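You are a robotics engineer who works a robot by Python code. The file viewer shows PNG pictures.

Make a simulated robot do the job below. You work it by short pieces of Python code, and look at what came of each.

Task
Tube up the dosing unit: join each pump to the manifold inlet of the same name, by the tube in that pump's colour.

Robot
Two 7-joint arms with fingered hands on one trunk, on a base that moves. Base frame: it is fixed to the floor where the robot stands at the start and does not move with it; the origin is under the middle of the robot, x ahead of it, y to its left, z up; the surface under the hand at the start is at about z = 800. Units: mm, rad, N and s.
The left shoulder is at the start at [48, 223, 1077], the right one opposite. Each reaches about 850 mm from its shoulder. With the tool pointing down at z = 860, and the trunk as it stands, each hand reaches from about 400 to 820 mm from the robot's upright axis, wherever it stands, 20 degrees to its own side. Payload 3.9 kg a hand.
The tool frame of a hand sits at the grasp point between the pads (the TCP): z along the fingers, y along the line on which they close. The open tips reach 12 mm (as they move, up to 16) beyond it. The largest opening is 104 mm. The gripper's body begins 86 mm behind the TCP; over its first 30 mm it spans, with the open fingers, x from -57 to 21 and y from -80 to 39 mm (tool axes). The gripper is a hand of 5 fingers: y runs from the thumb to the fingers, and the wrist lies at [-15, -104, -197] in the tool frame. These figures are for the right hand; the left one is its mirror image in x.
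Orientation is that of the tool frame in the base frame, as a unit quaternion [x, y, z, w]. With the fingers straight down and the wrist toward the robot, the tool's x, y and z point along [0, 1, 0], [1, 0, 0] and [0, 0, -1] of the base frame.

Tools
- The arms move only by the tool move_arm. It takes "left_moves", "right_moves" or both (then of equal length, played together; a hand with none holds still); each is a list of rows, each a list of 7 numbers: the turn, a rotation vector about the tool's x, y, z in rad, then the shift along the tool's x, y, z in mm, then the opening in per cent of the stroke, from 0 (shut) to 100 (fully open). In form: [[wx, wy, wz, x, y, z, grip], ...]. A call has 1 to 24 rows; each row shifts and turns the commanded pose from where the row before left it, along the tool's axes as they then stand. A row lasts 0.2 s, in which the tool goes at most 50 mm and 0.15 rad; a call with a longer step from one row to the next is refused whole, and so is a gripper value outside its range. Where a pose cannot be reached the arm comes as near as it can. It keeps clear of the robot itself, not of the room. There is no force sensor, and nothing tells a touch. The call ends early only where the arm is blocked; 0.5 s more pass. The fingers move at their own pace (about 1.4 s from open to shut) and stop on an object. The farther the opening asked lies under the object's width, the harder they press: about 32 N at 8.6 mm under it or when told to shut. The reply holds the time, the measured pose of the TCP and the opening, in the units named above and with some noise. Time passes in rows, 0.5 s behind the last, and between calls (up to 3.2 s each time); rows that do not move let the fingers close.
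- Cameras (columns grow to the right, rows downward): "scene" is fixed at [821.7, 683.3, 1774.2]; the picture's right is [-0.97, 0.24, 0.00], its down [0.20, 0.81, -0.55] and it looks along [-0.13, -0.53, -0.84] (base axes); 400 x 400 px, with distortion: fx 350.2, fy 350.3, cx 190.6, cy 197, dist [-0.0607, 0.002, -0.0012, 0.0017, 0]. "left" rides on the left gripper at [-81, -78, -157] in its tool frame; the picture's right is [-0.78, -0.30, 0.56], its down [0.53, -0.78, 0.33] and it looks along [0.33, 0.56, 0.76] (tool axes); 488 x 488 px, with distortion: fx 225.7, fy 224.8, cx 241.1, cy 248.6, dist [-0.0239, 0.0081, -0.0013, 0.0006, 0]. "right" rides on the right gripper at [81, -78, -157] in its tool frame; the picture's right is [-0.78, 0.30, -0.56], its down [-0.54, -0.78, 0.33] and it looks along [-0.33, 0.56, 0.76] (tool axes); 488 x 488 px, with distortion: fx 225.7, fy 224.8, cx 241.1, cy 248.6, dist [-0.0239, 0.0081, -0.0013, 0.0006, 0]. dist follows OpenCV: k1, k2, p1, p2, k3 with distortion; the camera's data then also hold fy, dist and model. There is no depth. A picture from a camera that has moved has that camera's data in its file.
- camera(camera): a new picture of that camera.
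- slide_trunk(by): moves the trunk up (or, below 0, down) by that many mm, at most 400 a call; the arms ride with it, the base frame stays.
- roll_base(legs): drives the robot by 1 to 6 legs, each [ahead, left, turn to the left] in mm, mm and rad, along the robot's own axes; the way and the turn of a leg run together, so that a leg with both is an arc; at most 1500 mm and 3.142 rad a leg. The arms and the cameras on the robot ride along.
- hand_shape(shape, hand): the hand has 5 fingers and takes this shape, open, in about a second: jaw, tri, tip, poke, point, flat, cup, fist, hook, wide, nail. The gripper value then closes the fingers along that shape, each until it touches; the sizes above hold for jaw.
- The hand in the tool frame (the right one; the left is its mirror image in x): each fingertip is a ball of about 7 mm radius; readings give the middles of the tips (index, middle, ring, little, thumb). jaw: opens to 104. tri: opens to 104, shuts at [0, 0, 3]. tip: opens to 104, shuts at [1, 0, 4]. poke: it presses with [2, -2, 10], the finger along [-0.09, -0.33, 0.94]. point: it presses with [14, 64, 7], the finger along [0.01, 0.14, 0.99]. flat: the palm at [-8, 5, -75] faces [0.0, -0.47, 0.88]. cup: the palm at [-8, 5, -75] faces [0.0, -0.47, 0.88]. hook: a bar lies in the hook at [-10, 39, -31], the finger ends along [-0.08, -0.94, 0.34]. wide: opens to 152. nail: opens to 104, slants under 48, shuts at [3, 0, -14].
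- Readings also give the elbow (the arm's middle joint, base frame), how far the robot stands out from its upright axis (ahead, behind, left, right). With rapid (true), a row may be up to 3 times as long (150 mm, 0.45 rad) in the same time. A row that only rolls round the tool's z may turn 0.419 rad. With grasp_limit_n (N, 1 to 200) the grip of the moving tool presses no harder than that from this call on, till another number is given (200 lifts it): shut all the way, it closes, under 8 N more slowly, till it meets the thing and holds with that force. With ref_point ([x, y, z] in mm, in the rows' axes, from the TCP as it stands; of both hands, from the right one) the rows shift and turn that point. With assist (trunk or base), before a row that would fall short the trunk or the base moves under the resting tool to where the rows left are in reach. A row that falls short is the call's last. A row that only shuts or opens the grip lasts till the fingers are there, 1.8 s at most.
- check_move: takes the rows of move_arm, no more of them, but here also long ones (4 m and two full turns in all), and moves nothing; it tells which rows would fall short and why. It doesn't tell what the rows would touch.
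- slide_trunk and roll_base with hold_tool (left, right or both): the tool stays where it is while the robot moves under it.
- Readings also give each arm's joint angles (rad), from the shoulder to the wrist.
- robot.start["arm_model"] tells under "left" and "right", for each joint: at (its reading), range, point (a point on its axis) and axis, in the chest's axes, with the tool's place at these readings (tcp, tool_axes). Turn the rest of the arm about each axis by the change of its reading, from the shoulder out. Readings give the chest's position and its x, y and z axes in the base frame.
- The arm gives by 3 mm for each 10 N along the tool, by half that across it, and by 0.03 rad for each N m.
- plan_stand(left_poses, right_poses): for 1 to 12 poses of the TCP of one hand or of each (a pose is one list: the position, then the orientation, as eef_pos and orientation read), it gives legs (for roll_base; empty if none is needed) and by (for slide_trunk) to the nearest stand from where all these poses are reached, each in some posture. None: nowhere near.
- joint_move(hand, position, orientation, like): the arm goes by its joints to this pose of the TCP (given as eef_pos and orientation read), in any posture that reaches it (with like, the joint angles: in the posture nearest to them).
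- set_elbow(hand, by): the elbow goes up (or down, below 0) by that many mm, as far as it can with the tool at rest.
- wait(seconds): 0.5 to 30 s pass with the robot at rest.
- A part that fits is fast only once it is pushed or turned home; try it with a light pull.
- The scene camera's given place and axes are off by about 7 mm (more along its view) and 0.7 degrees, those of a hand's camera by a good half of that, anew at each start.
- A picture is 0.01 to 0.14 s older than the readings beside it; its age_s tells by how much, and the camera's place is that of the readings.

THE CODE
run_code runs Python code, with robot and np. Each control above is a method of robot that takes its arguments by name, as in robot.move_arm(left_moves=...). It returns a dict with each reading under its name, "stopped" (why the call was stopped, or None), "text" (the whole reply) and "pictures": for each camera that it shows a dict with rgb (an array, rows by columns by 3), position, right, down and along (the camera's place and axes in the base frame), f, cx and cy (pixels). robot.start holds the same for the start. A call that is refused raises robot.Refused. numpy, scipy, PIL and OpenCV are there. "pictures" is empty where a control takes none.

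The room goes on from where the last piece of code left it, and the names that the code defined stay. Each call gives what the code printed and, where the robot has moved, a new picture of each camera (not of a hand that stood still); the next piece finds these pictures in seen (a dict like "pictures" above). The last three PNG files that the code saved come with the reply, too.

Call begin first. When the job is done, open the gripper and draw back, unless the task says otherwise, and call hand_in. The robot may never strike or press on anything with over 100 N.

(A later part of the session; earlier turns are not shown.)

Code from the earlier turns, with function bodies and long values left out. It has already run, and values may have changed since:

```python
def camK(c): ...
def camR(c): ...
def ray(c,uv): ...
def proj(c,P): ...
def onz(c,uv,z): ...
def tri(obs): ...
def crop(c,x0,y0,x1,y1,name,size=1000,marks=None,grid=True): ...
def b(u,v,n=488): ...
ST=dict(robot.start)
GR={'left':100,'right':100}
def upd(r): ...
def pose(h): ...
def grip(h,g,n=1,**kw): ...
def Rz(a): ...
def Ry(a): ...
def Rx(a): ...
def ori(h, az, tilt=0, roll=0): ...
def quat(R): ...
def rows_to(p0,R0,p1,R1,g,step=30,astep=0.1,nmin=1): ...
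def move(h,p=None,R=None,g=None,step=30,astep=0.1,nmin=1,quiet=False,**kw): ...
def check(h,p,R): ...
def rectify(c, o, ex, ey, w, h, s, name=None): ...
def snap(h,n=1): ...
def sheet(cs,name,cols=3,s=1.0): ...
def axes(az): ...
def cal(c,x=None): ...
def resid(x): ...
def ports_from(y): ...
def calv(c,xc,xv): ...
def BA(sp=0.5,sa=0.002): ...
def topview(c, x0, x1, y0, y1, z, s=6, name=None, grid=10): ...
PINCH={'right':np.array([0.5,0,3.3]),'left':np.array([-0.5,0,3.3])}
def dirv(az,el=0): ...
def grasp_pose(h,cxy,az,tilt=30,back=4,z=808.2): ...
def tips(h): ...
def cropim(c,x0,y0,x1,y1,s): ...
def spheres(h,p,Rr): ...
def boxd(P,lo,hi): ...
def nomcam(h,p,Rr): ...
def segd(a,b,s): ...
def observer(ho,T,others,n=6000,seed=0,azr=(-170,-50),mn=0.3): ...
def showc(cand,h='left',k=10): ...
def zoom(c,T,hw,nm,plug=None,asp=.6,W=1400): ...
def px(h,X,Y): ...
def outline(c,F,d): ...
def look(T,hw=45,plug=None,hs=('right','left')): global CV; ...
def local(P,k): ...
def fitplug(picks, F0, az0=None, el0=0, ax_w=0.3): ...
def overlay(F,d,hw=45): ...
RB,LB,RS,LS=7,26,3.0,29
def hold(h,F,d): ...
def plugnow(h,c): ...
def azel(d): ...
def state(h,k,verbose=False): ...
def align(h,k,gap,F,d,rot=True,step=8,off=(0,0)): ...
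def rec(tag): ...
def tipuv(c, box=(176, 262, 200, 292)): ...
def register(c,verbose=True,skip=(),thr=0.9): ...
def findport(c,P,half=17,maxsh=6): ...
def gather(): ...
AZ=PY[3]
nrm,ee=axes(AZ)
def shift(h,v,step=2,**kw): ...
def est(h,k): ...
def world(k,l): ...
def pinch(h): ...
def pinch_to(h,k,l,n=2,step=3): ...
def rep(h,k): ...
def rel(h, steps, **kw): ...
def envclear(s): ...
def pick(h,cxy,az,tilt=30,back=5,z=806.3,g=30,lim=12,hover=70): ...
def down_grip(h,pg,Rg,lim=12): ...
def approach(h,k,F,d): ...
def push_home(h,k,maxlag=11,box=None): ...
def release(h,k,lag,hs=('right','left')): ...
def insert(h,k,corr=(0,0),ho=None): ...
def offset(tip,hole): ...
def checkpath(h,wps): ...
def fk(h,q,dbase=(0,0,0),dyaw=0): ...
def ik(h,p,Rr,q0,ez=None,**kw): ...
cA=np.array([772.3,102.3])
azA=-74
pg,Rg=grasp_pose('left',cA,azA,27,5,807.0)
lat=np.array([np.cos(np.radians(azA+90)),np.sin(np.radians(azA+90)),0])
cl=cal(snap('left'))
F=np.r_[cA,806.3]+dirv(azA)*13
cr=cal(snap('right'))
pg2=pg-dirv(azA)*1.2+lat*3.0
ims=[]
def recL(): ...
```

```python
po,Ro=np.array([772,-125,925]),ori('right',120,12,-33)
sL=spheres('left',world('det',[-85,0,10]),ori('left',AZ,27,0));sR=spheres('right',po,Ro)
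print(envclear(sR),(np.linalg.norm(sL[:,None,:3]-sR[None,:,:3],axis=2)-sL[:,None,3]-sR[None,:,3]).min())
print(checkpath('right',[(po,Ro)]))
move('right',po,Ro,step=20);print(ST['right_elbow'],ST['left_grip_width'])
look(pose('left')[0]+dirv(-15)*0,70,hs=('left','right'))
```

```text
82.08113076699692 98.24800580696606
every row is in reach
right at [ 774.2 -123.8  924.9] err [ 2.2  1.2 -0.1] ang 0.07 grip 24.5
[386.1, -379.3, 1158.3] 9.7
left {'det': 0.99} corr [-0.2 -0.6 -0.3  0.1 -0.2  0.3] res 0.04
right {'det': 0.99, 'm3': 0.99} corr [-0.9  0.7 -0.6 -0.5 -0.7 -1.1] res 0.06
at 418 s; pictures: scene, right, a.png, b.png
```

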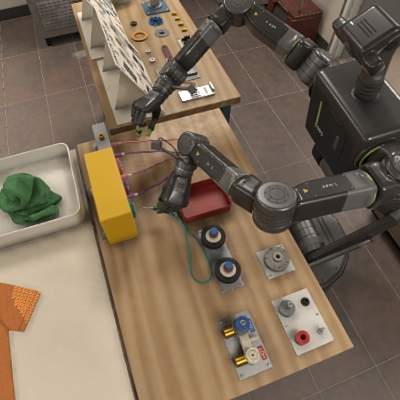

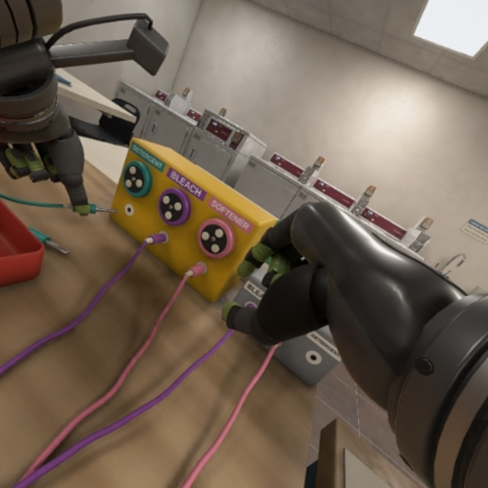

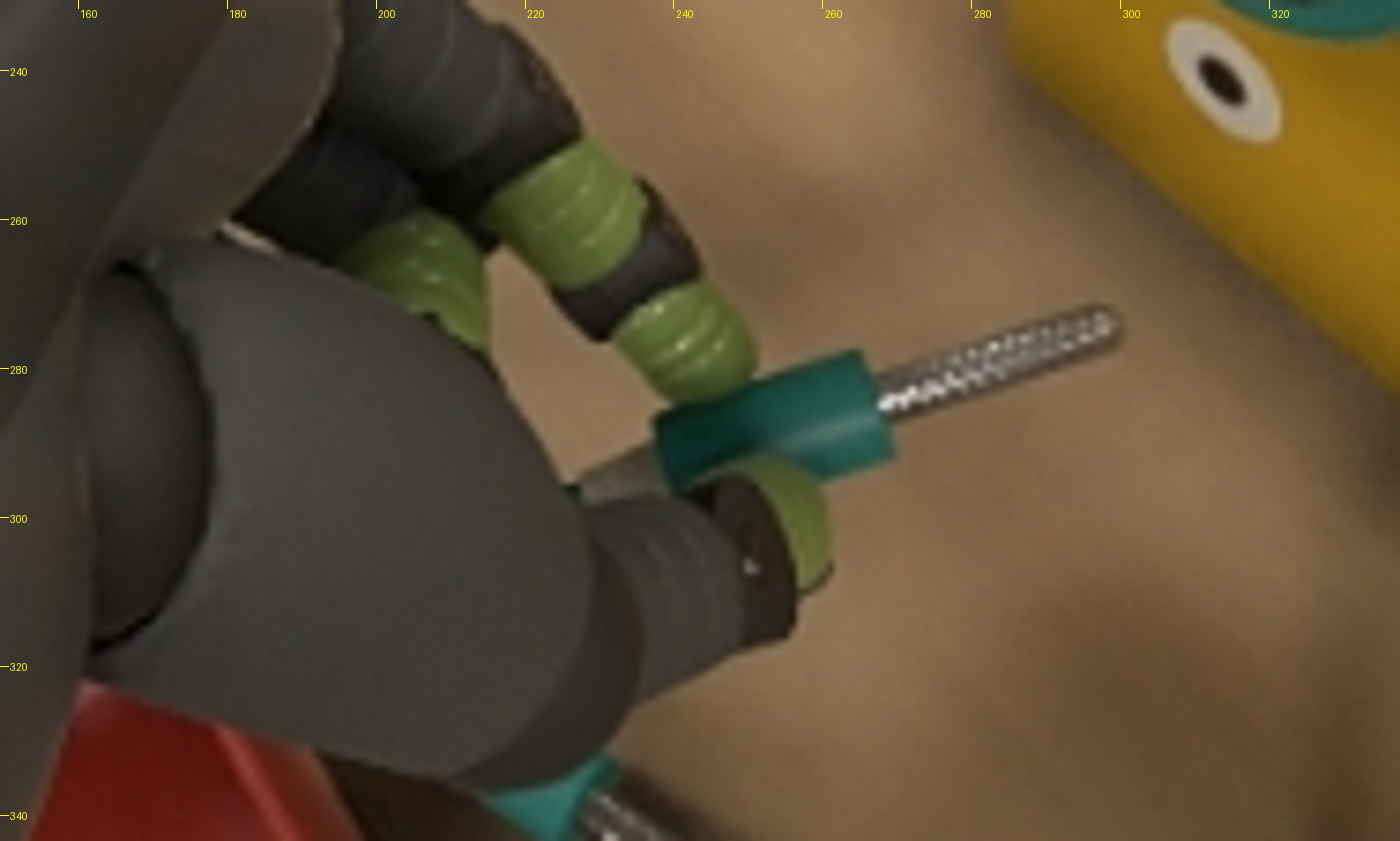

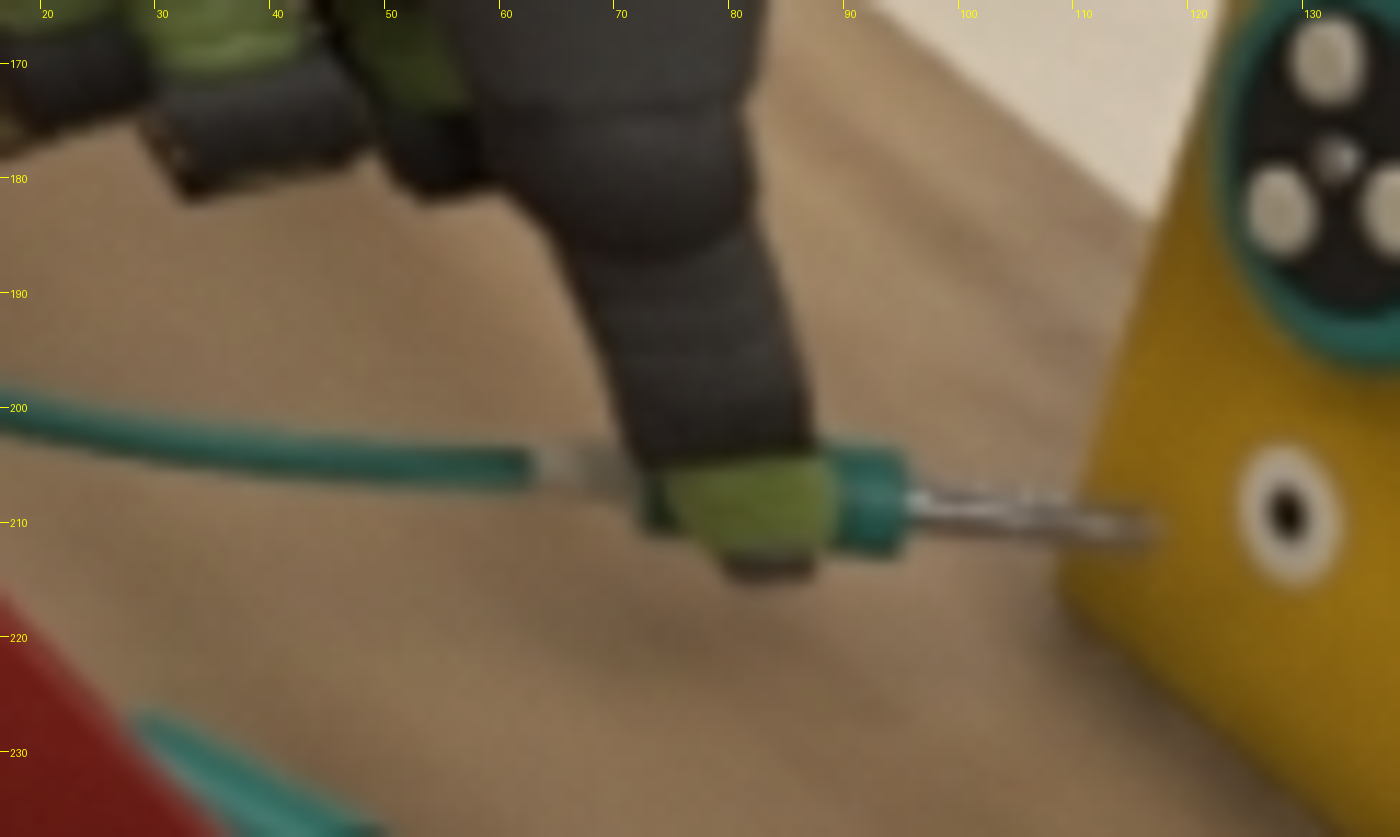

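```python
F,d=fitplug({'left':[(26,1097,328),(0,877,405),(-26,668,470)],'right':[(26,1140,527),(0,893,505),(-26,650,487),(-36,532,473)]},pose('left')[0],az0=-15)
print('tip',local(F+d*LS,'det'));hold('left',F,d)
p,Rr=pose('left');v=pinch('left')-F;print('pinch along/below',v@d,v[2]-d[2]*(v@d))
ims=[]
for az in (-8,-1,AZ):
    move('left',world('det',[-86,0,13]),ori('left',az,27,0),step=8,astep=.04);recL()
sheet(ims,'c.png',3)
look(pose('left')[0]+nrm*14,45,hs=('left','right'))
```

```text
fit [797.679 119.263 850.415 -18.474   5.747] res [-0.09  0.17  0.22 -0.33  0.15  0.19 -0.19 -0.02  0.17  0.05 -0.3  -0.2  -0.04  0.13]
tip [-39.712 -19.883  11.957]
pinch along/below -17.78507503535035 4.839170712912031
left at [777.  125.5 855.5] err [-0.16  -0.267  1.138] ang 0.33 grip 0.0
    0.0 [-5.1, 4.0, 4.1] [-0.2, -4.1, 2.7] [-1.796, 2.756]
left at [776.8 124.5 853.7] err [-0.36  -1.267 -0.662] ang 0.14 grip 0.0
    0.0 [-5.1, 4.0, 4.1] [-0.2, -4.1, 2.7] [-1.873, 2.782]
left at [777.3 127.  853.9] err [ 0.14   1.233 -0.462] ang 0.39 grip 0.0
    0.0 [-5.1, 4.0, 4.1] [-0.2, -4.1, 2.7] [-1.918, 2.822]
left {'det': 0.97} corr [-0.1 -1.1 -0.4  0.1 -0.2  0.4] res 0.05
right {'det': 0.99, 'm3': 0.99} corr [-0.9  0.8 -0.4 -0.5 -0.7 -1.3] res 0.06
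at 423 s; pictures: scene, left, c.png, a.png, b.png
```

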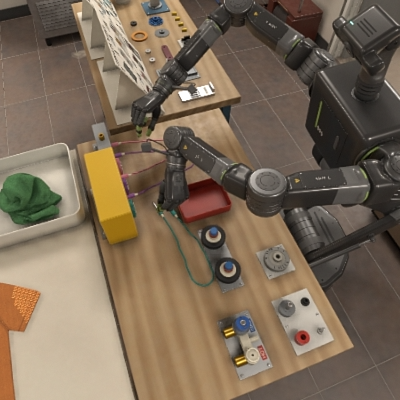

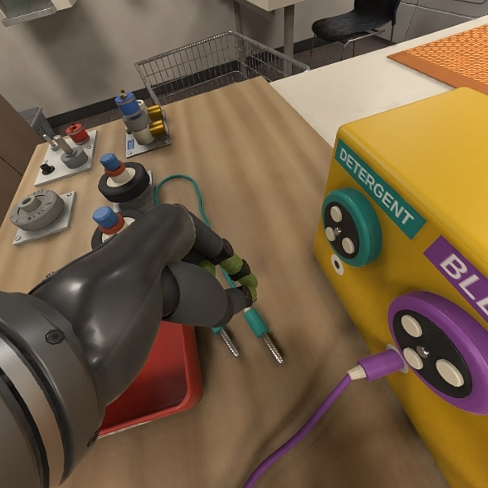

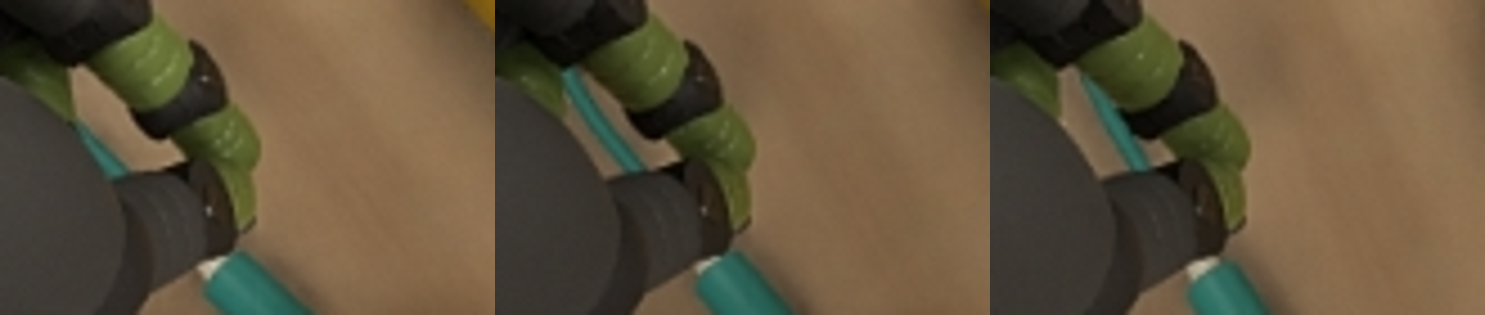

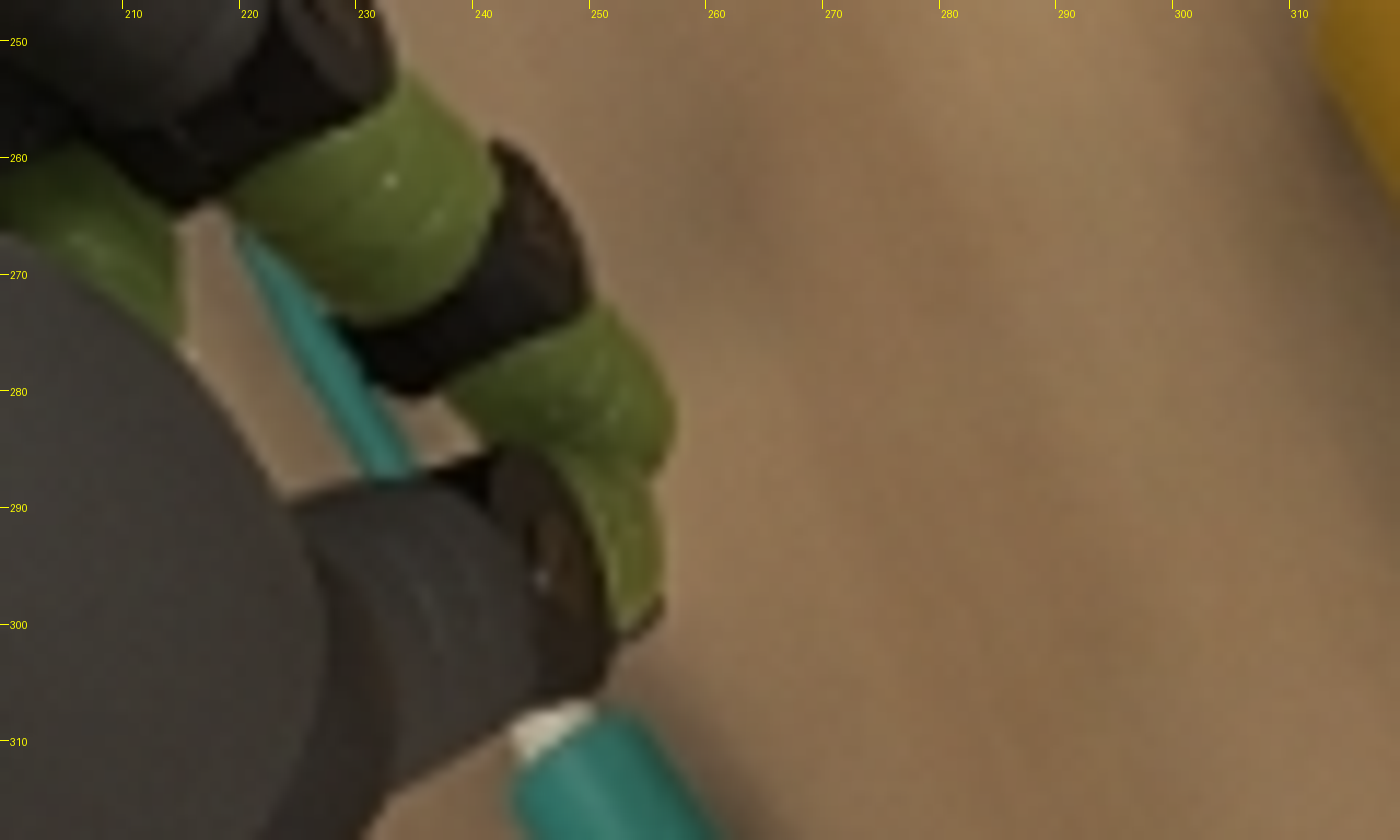

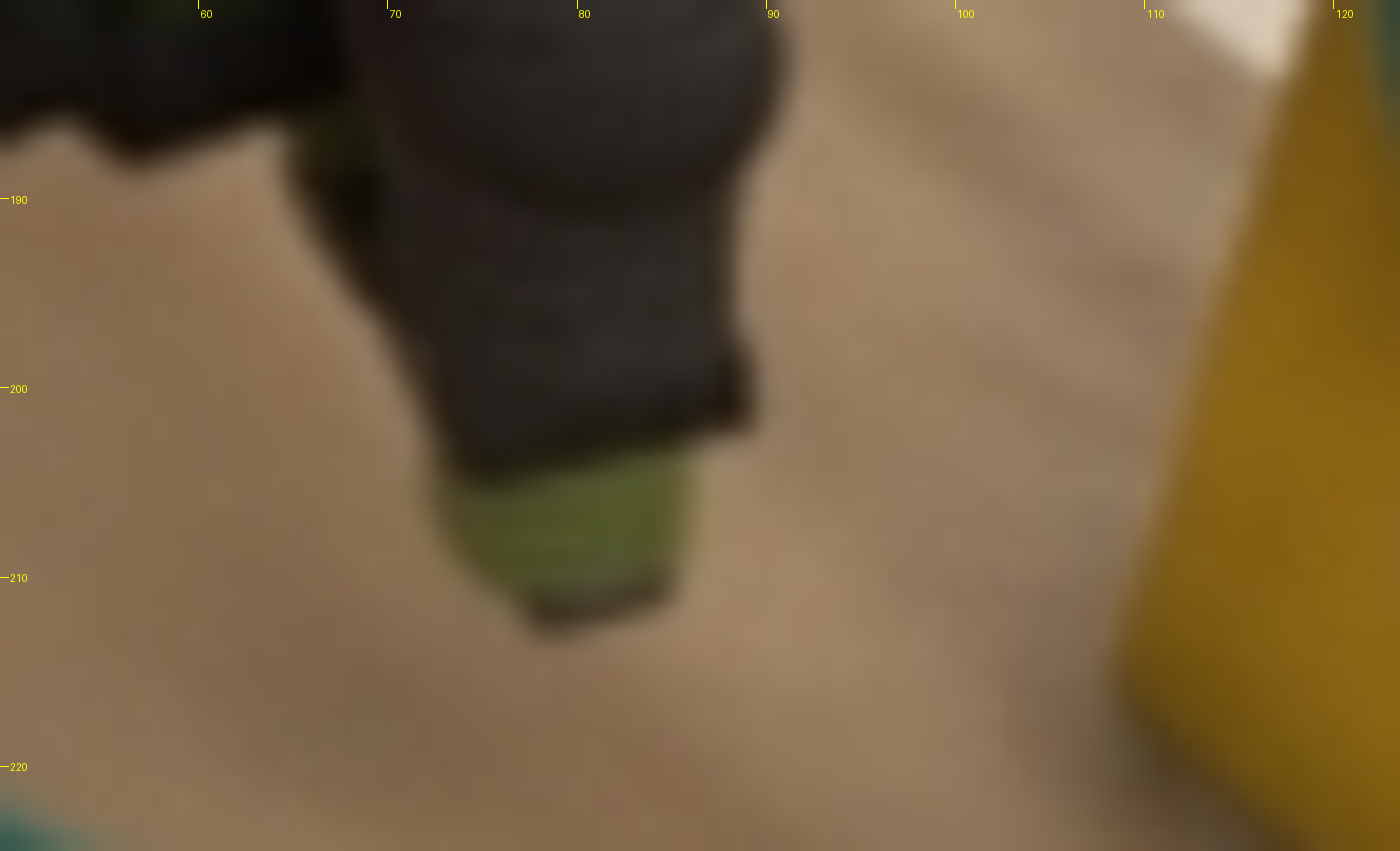

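```python
grip('left',25)
move('left',[770,140,915],ori('left',-20,27,0),step=15)
move('left',[765,185,915],ori('left',-70,20,0),step=20)
upd(robot.hand_shape(shape='nail',hand='left'));GR['left']=100
ims=[]
for g in (24,13):
    grip('left',g);print(g,ST['left_grip_width'],ST['left_fingertips'])
    c=cal(snap('right'));u=proj(c,pose('left')[0]).astype(int);ims+=[cropim(c,u[0]-45,u[1]-55,u[0]+45,u[1]+25,7),cropim(snap('left'),190,235,280,315,7)]
grip('left',24)
sheet(ims,'c.png',2)
cl=register(snap('left'));cr=register(snap('right'))
sheet([topview(c,680,850,40,240,806.3,3.5) for c in (cl,cr)],'a.png',2)
```

```text
left at [768.8 140.9 916.2] err [-1.2  0.9  1.2] ang 0.16 grip 25.5
left at [766.8 184.6 914.2] err [ 1.8 -0.4 -0.8] ang 0.39 grip 25.5
24 24.0 [[-2.5, 17.7, -14.2], [8.6, -4.4, -47.6], [24.5, -7.9, -55.6], [35.7, -8.1, -62.8], [-2.4, -19.7, -15.3]]
13 12.7 [[-3.2, 12.0, -14.4], [9.8, -4.5, -48.2], [24.5, -7.9, -55.6], [35.7, -8.1, -62.8], [-2.5, -15.2, -14.5]]
left {'det': 0.99} corr [-0.7 -0.  -0.4 -0.1 -0.5  0.2] res 0.06
right {'det': 0.99, 'm3': 0.99} corr [-0.7  0.6 -0.6 -0.4 -0.7 -0.9] res 0.05
at 432 s; pictures: scene, left, c.png, a.png
```

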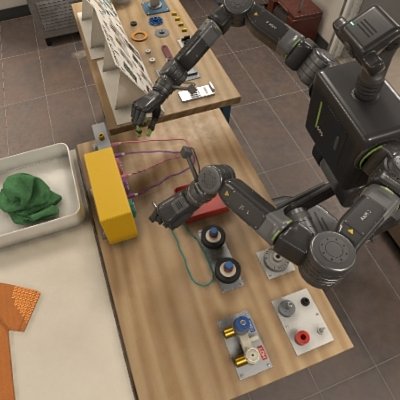

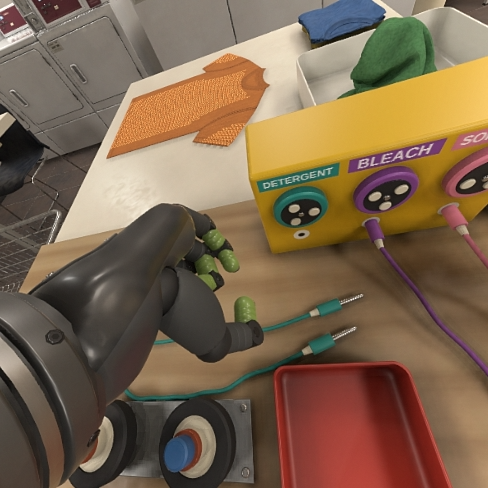

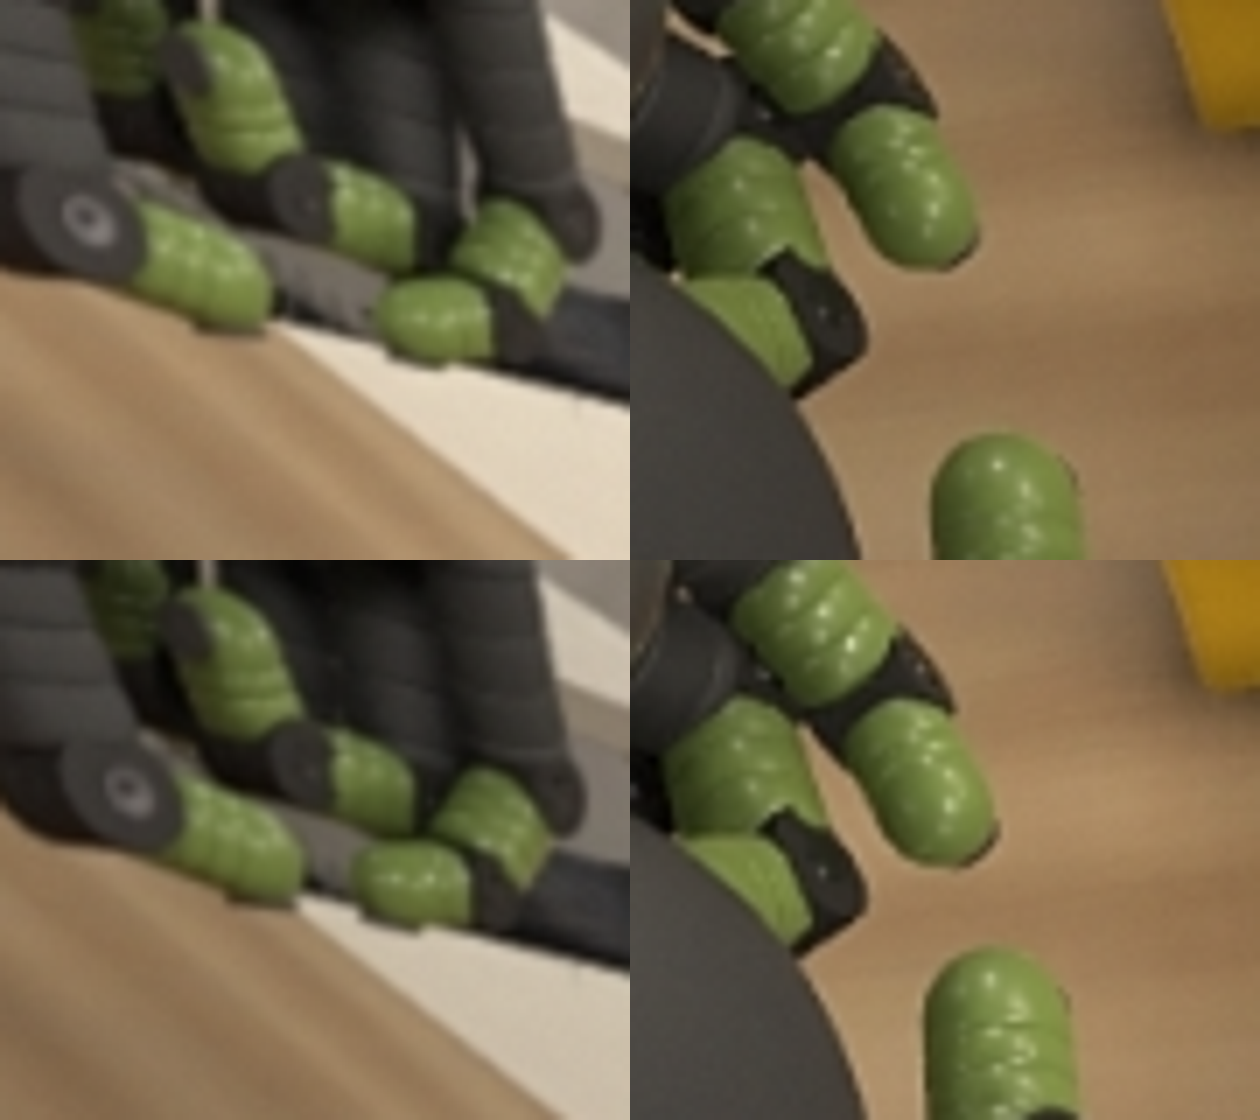

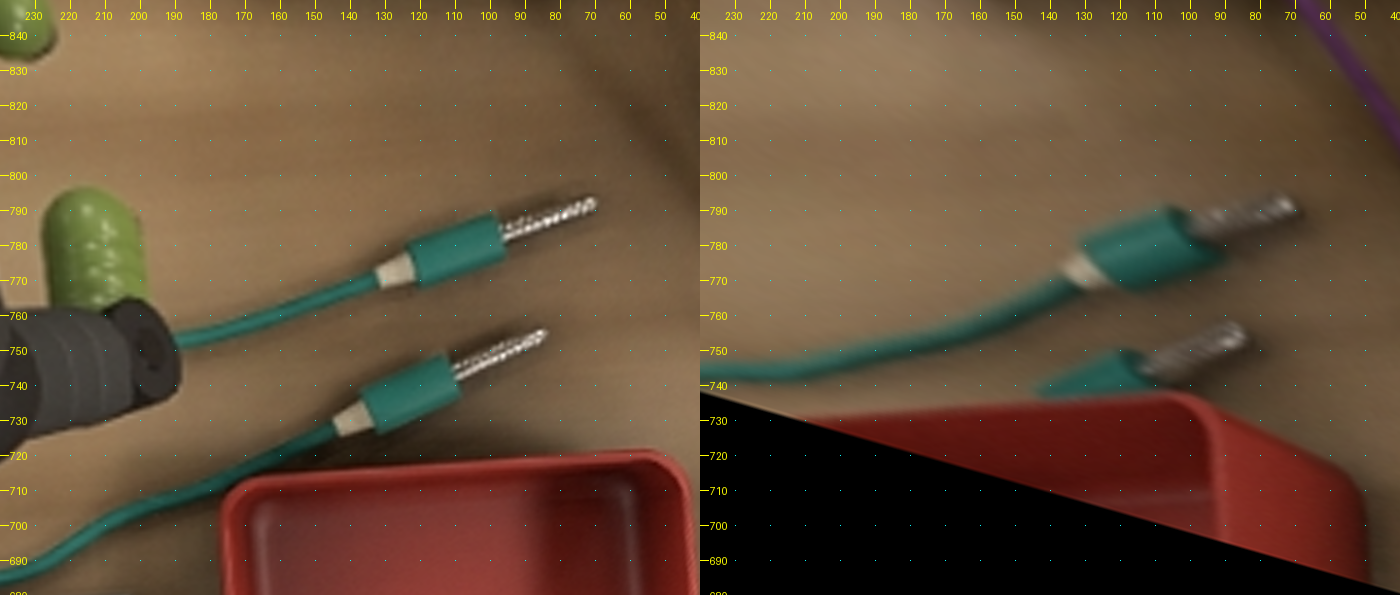

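```python
PINCH_TIP=dict(PINCH);PINCH_NAIL={'left':np.array([-2.7,0,-14.6]),'right':np.array([2.5,0,-14.3])}
PINCH['left']=PINCH_NAIL['left']
move('right',[735,-125,935],pose('right')[1])
move('left',[730,185,915],pose('left')[1])
r=upd(robot.roll_base(legs=[[40,0,0]]));print(ST['robot x, y, heading'])
def tcp_for(h,P,Rr): return np.array(P)-Rr@PINCH[h]
for tl in (10,15,20):
    Rr=ori('left',AZ,tl,0);Rg=ori('left',-71,tl,0)
    print(tl,checkpath('left',[(tcp_for('left',[778,114,808],Rg),Rg),(tcp_for('left',[790,120,860],Rg),Rg),(tcp_for('left',world('det',[-85,0,12]),Rr),Rr),(tcp_for('left',world('det',[-28,0,0]),Rr),Rr)]))
```

```text
right at [ 734.9 -124.6  933.7] err [-0.1  0.4 -1.3] ang 0.28 grip 24.5
left at [729.7 184.8 914.6] err [-0.3 -0.2 -0.4] ang 0.16 grip 24.0
[188.7, 99.3, -0.0]
10 every row is in reach
15 every row is in reach
20 every row is in reach
at 436 s; pictures: scene, right
```

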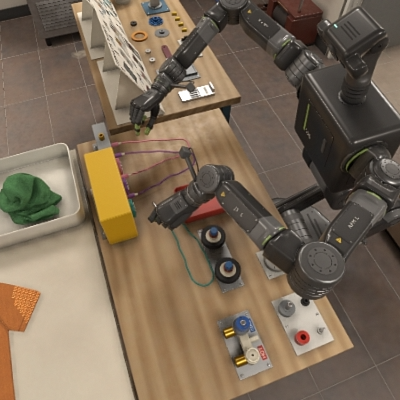

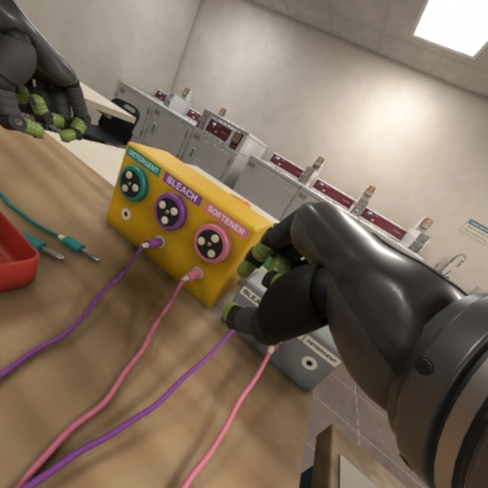

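```python
cA=np.array([779,109.5]);azA=-72.3
pg,Rg=grasp_pose('left',cA,azA,15,1.5,807.5)
lat=np.array([np.cos(np.radians(azA+90)),np.sin(np.radians(azA+90)),0])
move('left',pg+[0,0,70]+lat*3,Rg,step=20)
move('left',pg+[0,0,30]+lat*3,Rg,step=12)
move('left',pg+[0,0,14]+lat*3,Rg,step=5)
print(tips('left')[[0,4]])
def two(T,plug=None):
    cl=cal(snap('left'));zoom(cl,T,70,'a.png',plug,asp=.8,W=1100)
    cr=cal(snap('right'));zoom(cr,T+[-10,0,15],75,'b.png',asp=.7,W=1100)
F=np.r_[cA,806.3]+dirv(azA)*13;two(F,(F,dirv(azA)))
```

```text
left at [781.7 110.7 864. ] err [-0.058 -0.026  1.301] ang 0.25 grip 23.9
left at [782.1 110.2 820.8] err [ 0.342 -0.526 -1.899] ang 0.45 grip 23.9
left at [780.6 111.4 807.3] err [-1.158  0.674  0.601] ang 0.55 grip 23.9
[[798.895 117.826 819.951]
 [761.859 106.312 822.663]]
at 441 s; pictures: scene, left, a.png, b.png
```

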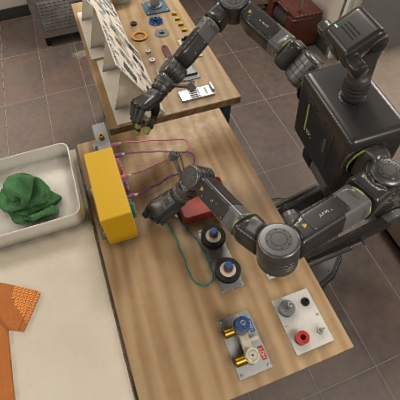

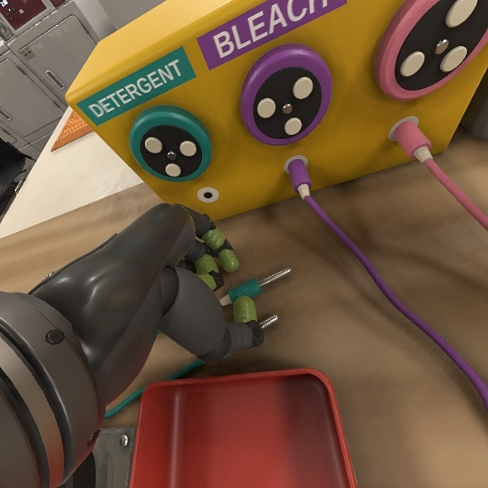

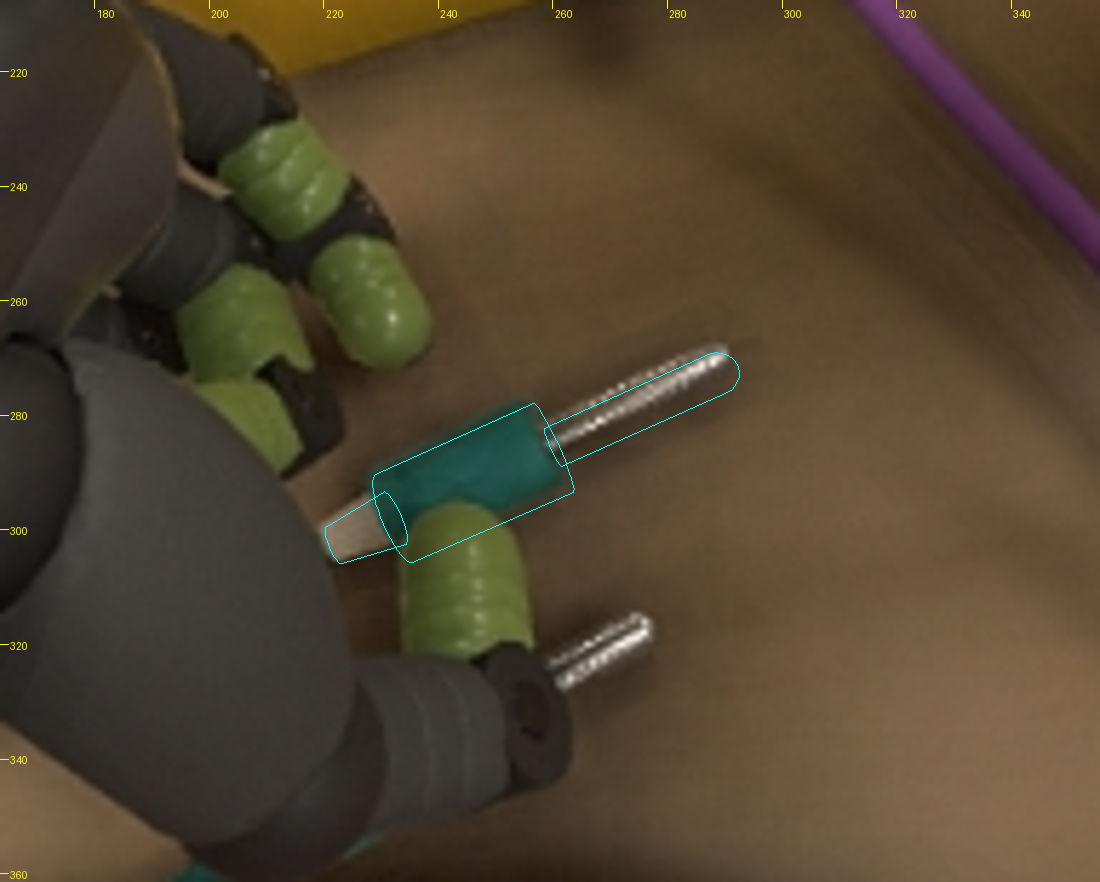

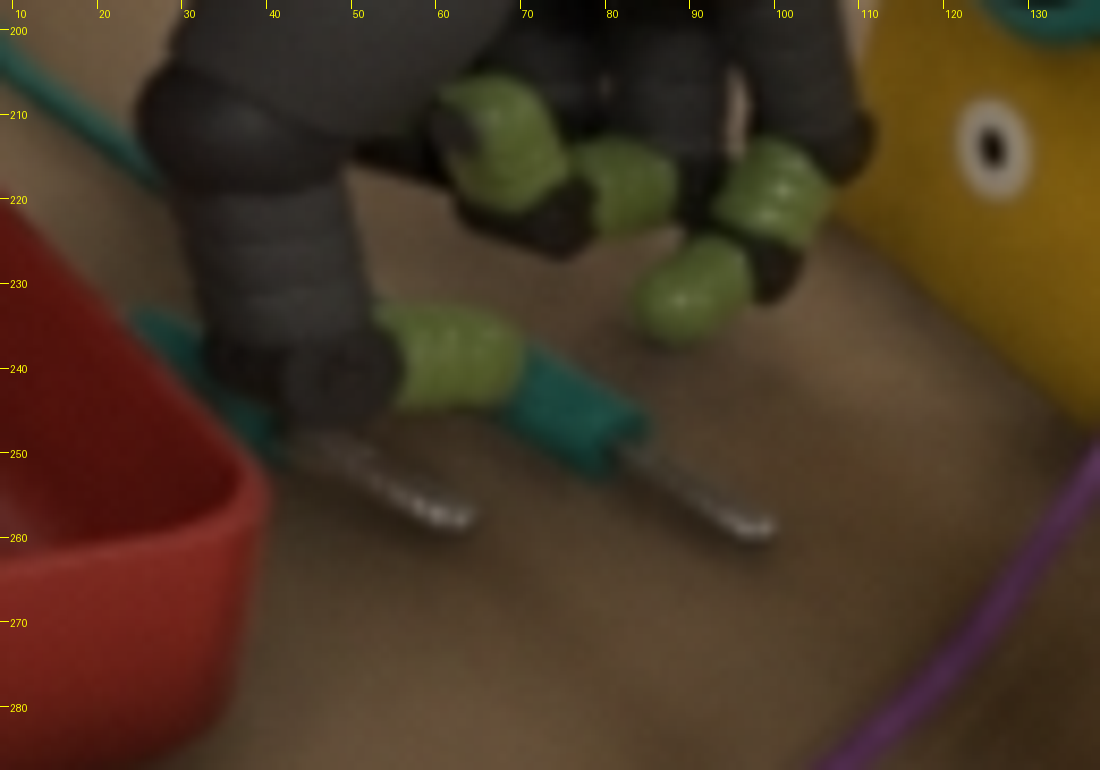

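```python
move('left',pg+[0,0,5.5]+lat*2,Rg,step=3);print(tips('left')[[0,4]])
grip('left',0,grasp_limit_n=6);print(ST['left_grip_width'])
shift('left',lat*14,step=3)
grip('left',24)
print(pinch('left'))
cl=register(snap('left'));cr=register(snap('right'))
two(F+lat*15)
topview(cl,740,850,60,170,806.3,7,'c.png');
```

```text
left at [783.3 109.4 799.4] err [ 2.495 -1.022  1.201] ang 0.55 grip 23.9
[[801.416 115.763 812.337]
 [764.371 104.159 814.479]]
7.8
  moved(ahead,left,up) [12.8  2.4 -0.3] turn [0. 0. 0.] grip 7.0
[793.973 115.453 812.904]
left {'det': 0.99} corr [-0.1  0.1 -0.   0.   0.  -0. ] res 0.01
right {'det': 0.97, 'm3': 0.99} corr [-1.   1.  -1.5  0.1 -1.1 -1.6] res 0.07
at 446 s; pictures: scene, left, a.png, b.png, c.png
```

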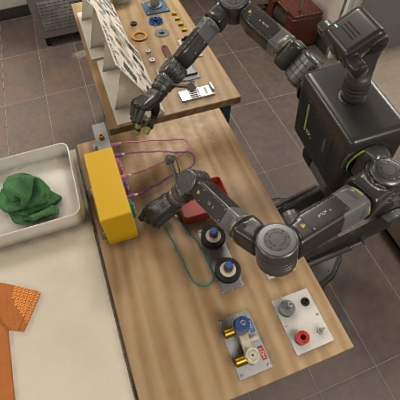

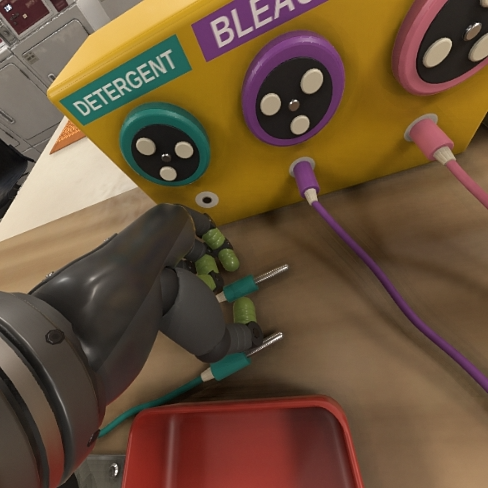

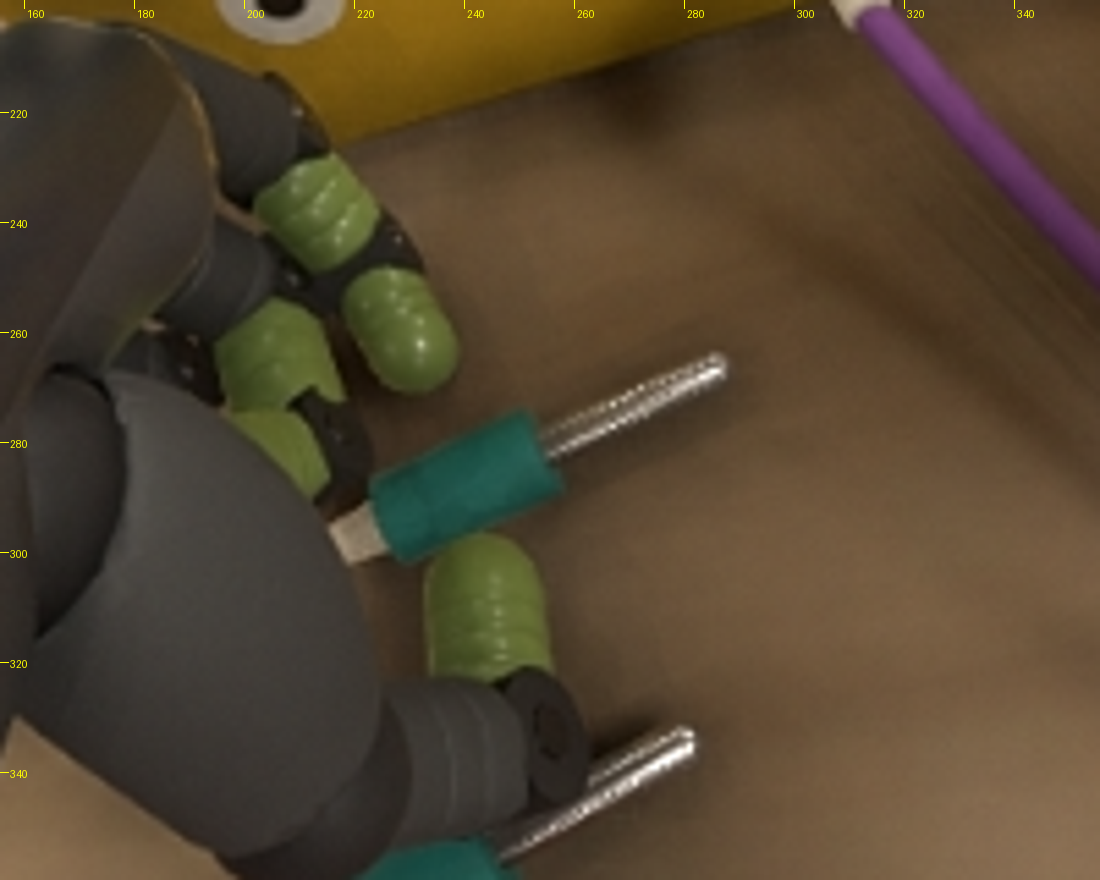

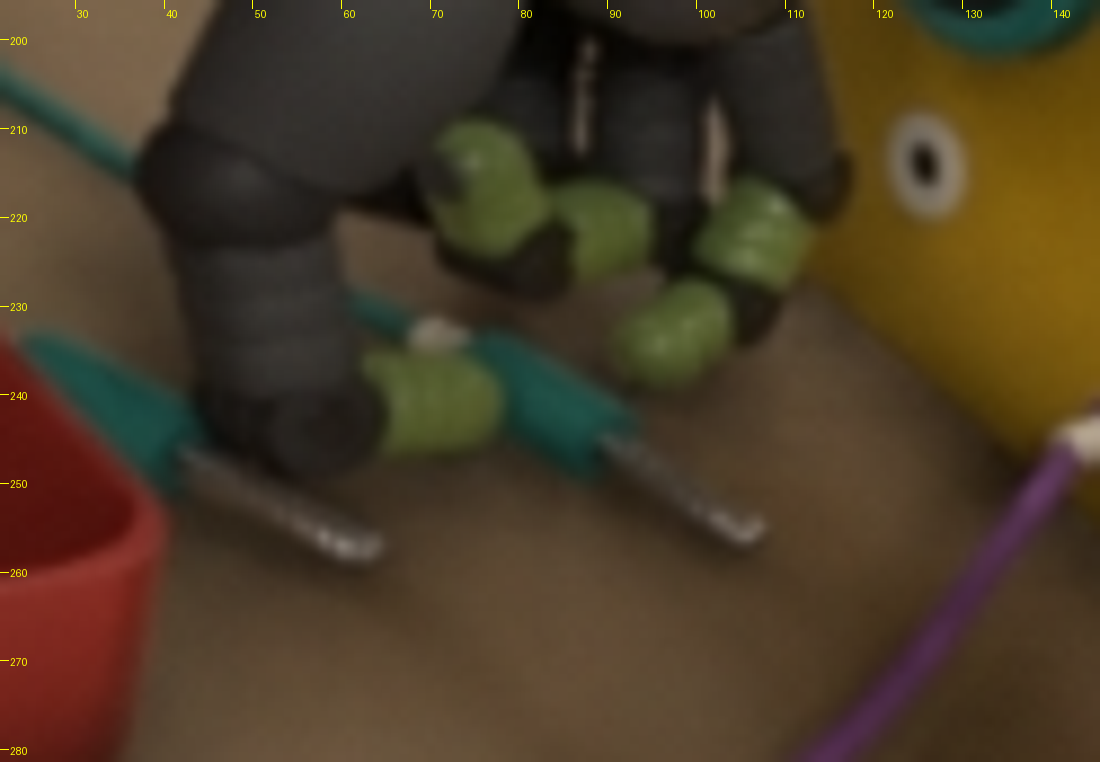

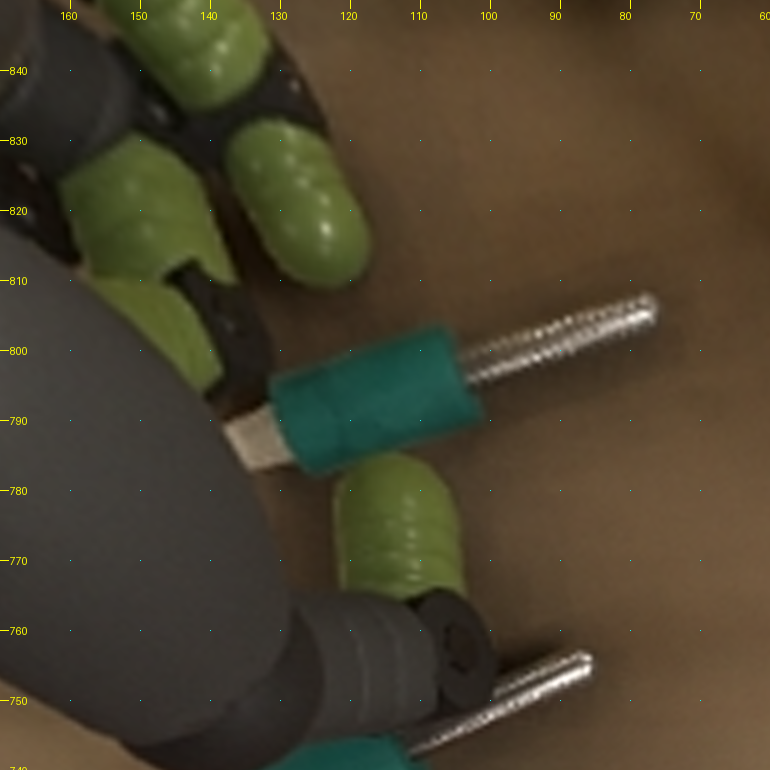

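```python
pg,Rg=grasp_pose('left',(793,116),azA,15,2,806.0)
move('left',pg+lat*2+[0,0,4],Rg,step=2)
move('left',pg+lat*2,Rg,step=2);print(tips('left')[[0,4]])
def both():
    c=cal(snap('right'));u=proj(c,pinch('left')).astype(int);return [cropim(snap('left'),195,245,305,325,5),cropim(c,u[0]-55,u[1]-45,u[0]+55,u[1]+35,5)]
ims=both()
grip('left',0,grasp_limit_n=10);upd(robot.wait(seconds=0.5));print(ST['left_grip_width'],tips('left')[[0,4]],ST['left_fingertips'][0],ST['left_fingertips'][4])
ims+=both()
shift('left',[0,0,22]-lat*3,step=5);print(ST['left_fingertips'][0],ST['left_fingertips'][4])
ims+=both()
sheet(ims,'a.png',2)
```

```text
left at [795.2 116.3 795.7] err [ 0.547 -1.098  0.501] ang 0.42 grip 25.5
left at [794.2 117.8 792.5] err [-0.453  0.402  1.301] ang 0.38 grip 25.5
[[812.977 125.535 806.108]
 [773.989 113.149 807.785]]
8.3 [[804.297 121.513 807.454]
 [782.43  115.014 809.307]] [-3.4, 9.9, -13.9] [-3.5, -12.9, -15.9]
  moved(ahead,left,up) [-4.  -0.8 19.4] turn [-0.12  0.25  0.13] grip 8.7
[-4.0, 10.8, -14.1] [-2.9, -13.8, -15.4]
at 451 s; pictures: scene, left, a.png
```

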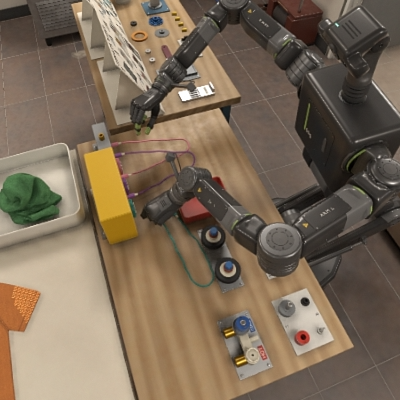

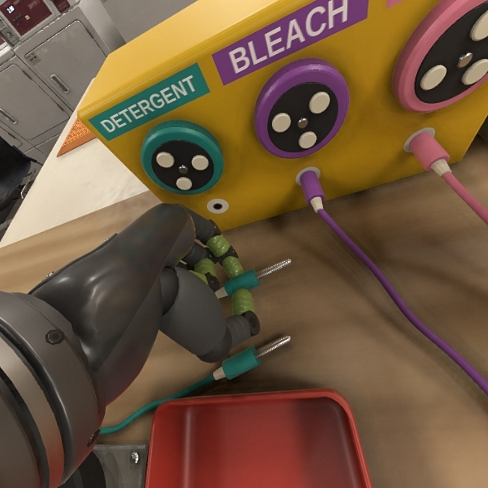

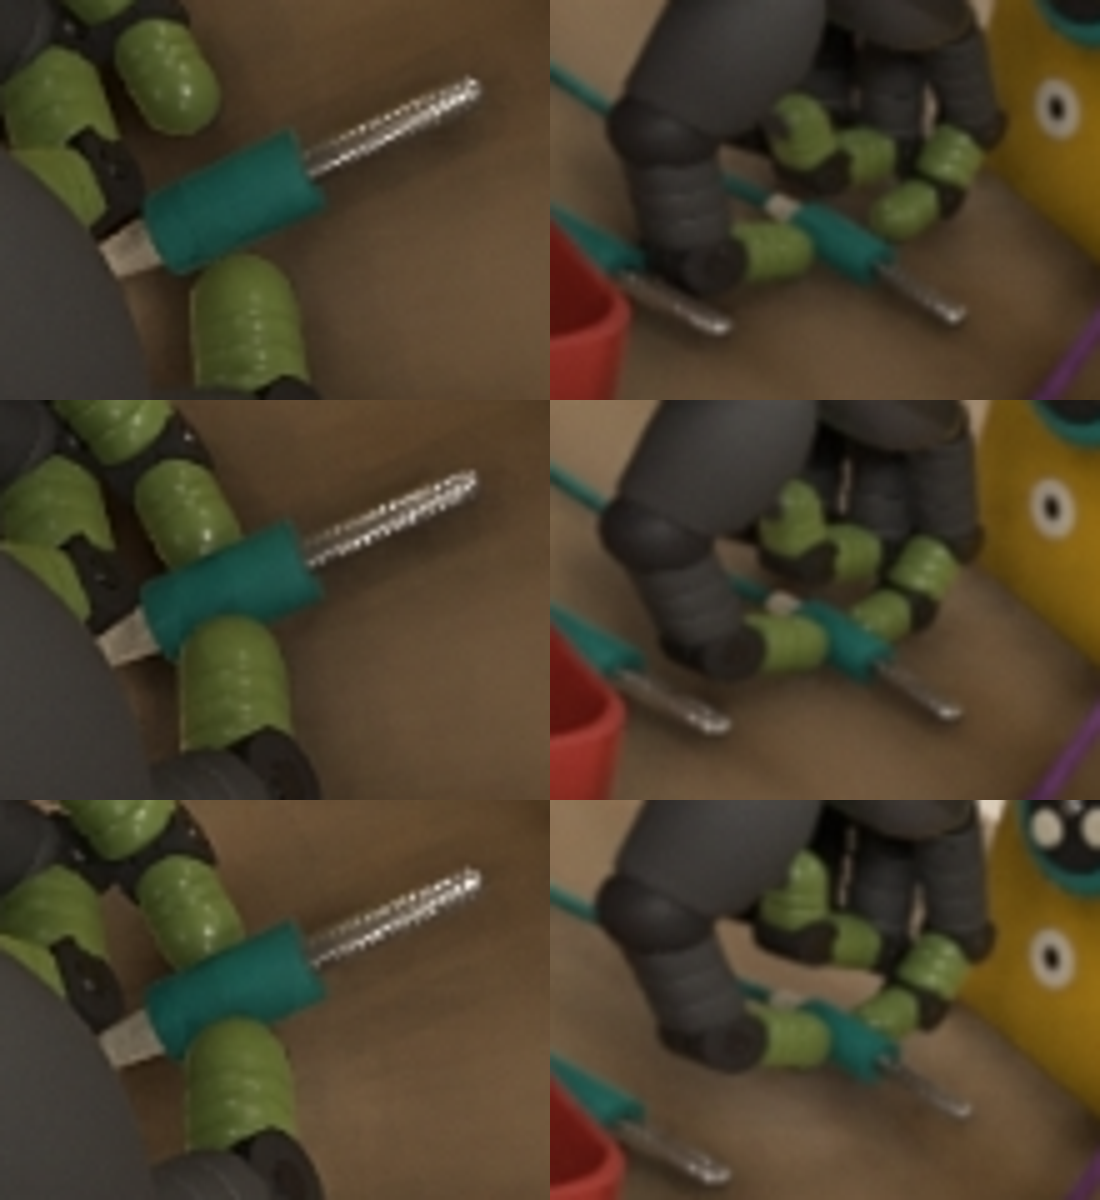

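```python
ims=[]
def recL():
    ims.append(cropim(snap('left'),200,245,310,315,4.5));print('   ',ST['left_grip_width'],ST['left_fingertips'][0],ST['left_fingertips'][4],ST['left_joint angles'][5:])
recL()
shift('left',[-4,3,33],step=6);recL()
for az,l in [(-52,[-80,-5,18]),(-32,[-82,0,17]),(-14,[-84,0,16]),(AZ,[-86,0,15])]:
    Rr=ori('left',az,15,0);move('left',tcp_for('left',world('det',l),Rr),Rr,step=8,astep=.06);recL()
    if ST['left_grip_width']<3: break
sheet(ims,'c.png',3)
look(pinch('left')+nrm*10,45,hs=('left','right'))
```

```text
8.7 [-4.0, 10.8, -14.1] [-2.9, -13.8, -15.4] [-1.196, 1.817]
  moved(ahead,left,up) [-3.1  3.9 35. ] turn [ 0.08 -0.08 -0.06] grip 8.7
    8.7 [-4.0, 10.8, -14.1] [-2.9, -13.8, -15.4] [-1.237, 1.799]
left at [785.1 122.1 844. ] err [ 0.794  1.697 -0.561] ang 0.42 grip 8.7
    8.7 [-4.0, 10.8, -14.1] [-2.9, -13.8, -15.4] [-1.494, 2.119]
left at [780.8 124.4 843.4] err [-1.337 -1.105 -0.161] ang 0.25 grip 8.7
    8.7 [-4.0, 10.8, -14.1] [-2.9, -13.8, -15.4] [-1.721, 2.381]
left at [781.2 123.8 842.3] err [ 0.912 -1.863 -0.261] ang 0.25 grip 8.7
    8.7 [-4.0, 10.8, -14.1] [-2.9, -13.8, -15.4] [-1.885, 2.567]
left at [777.9 127.  841.4] err [-0.426  1.128 -0.161] ang 0.28 grip 8.4
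    8.4 [-2.5, 10.8, -12.9] [-2.4, -13.6, -15.3] [-2.009, 2.742]
left no ports {'det': np.float64(0.65)}
right {'det': 0.99, 'm3': 0.99} corr [-1.   2.  -0.8 -1.  -1.  -1.4] res 0.08
at 461 s; pictures: scene, left, c.png, a.png, b.png
```

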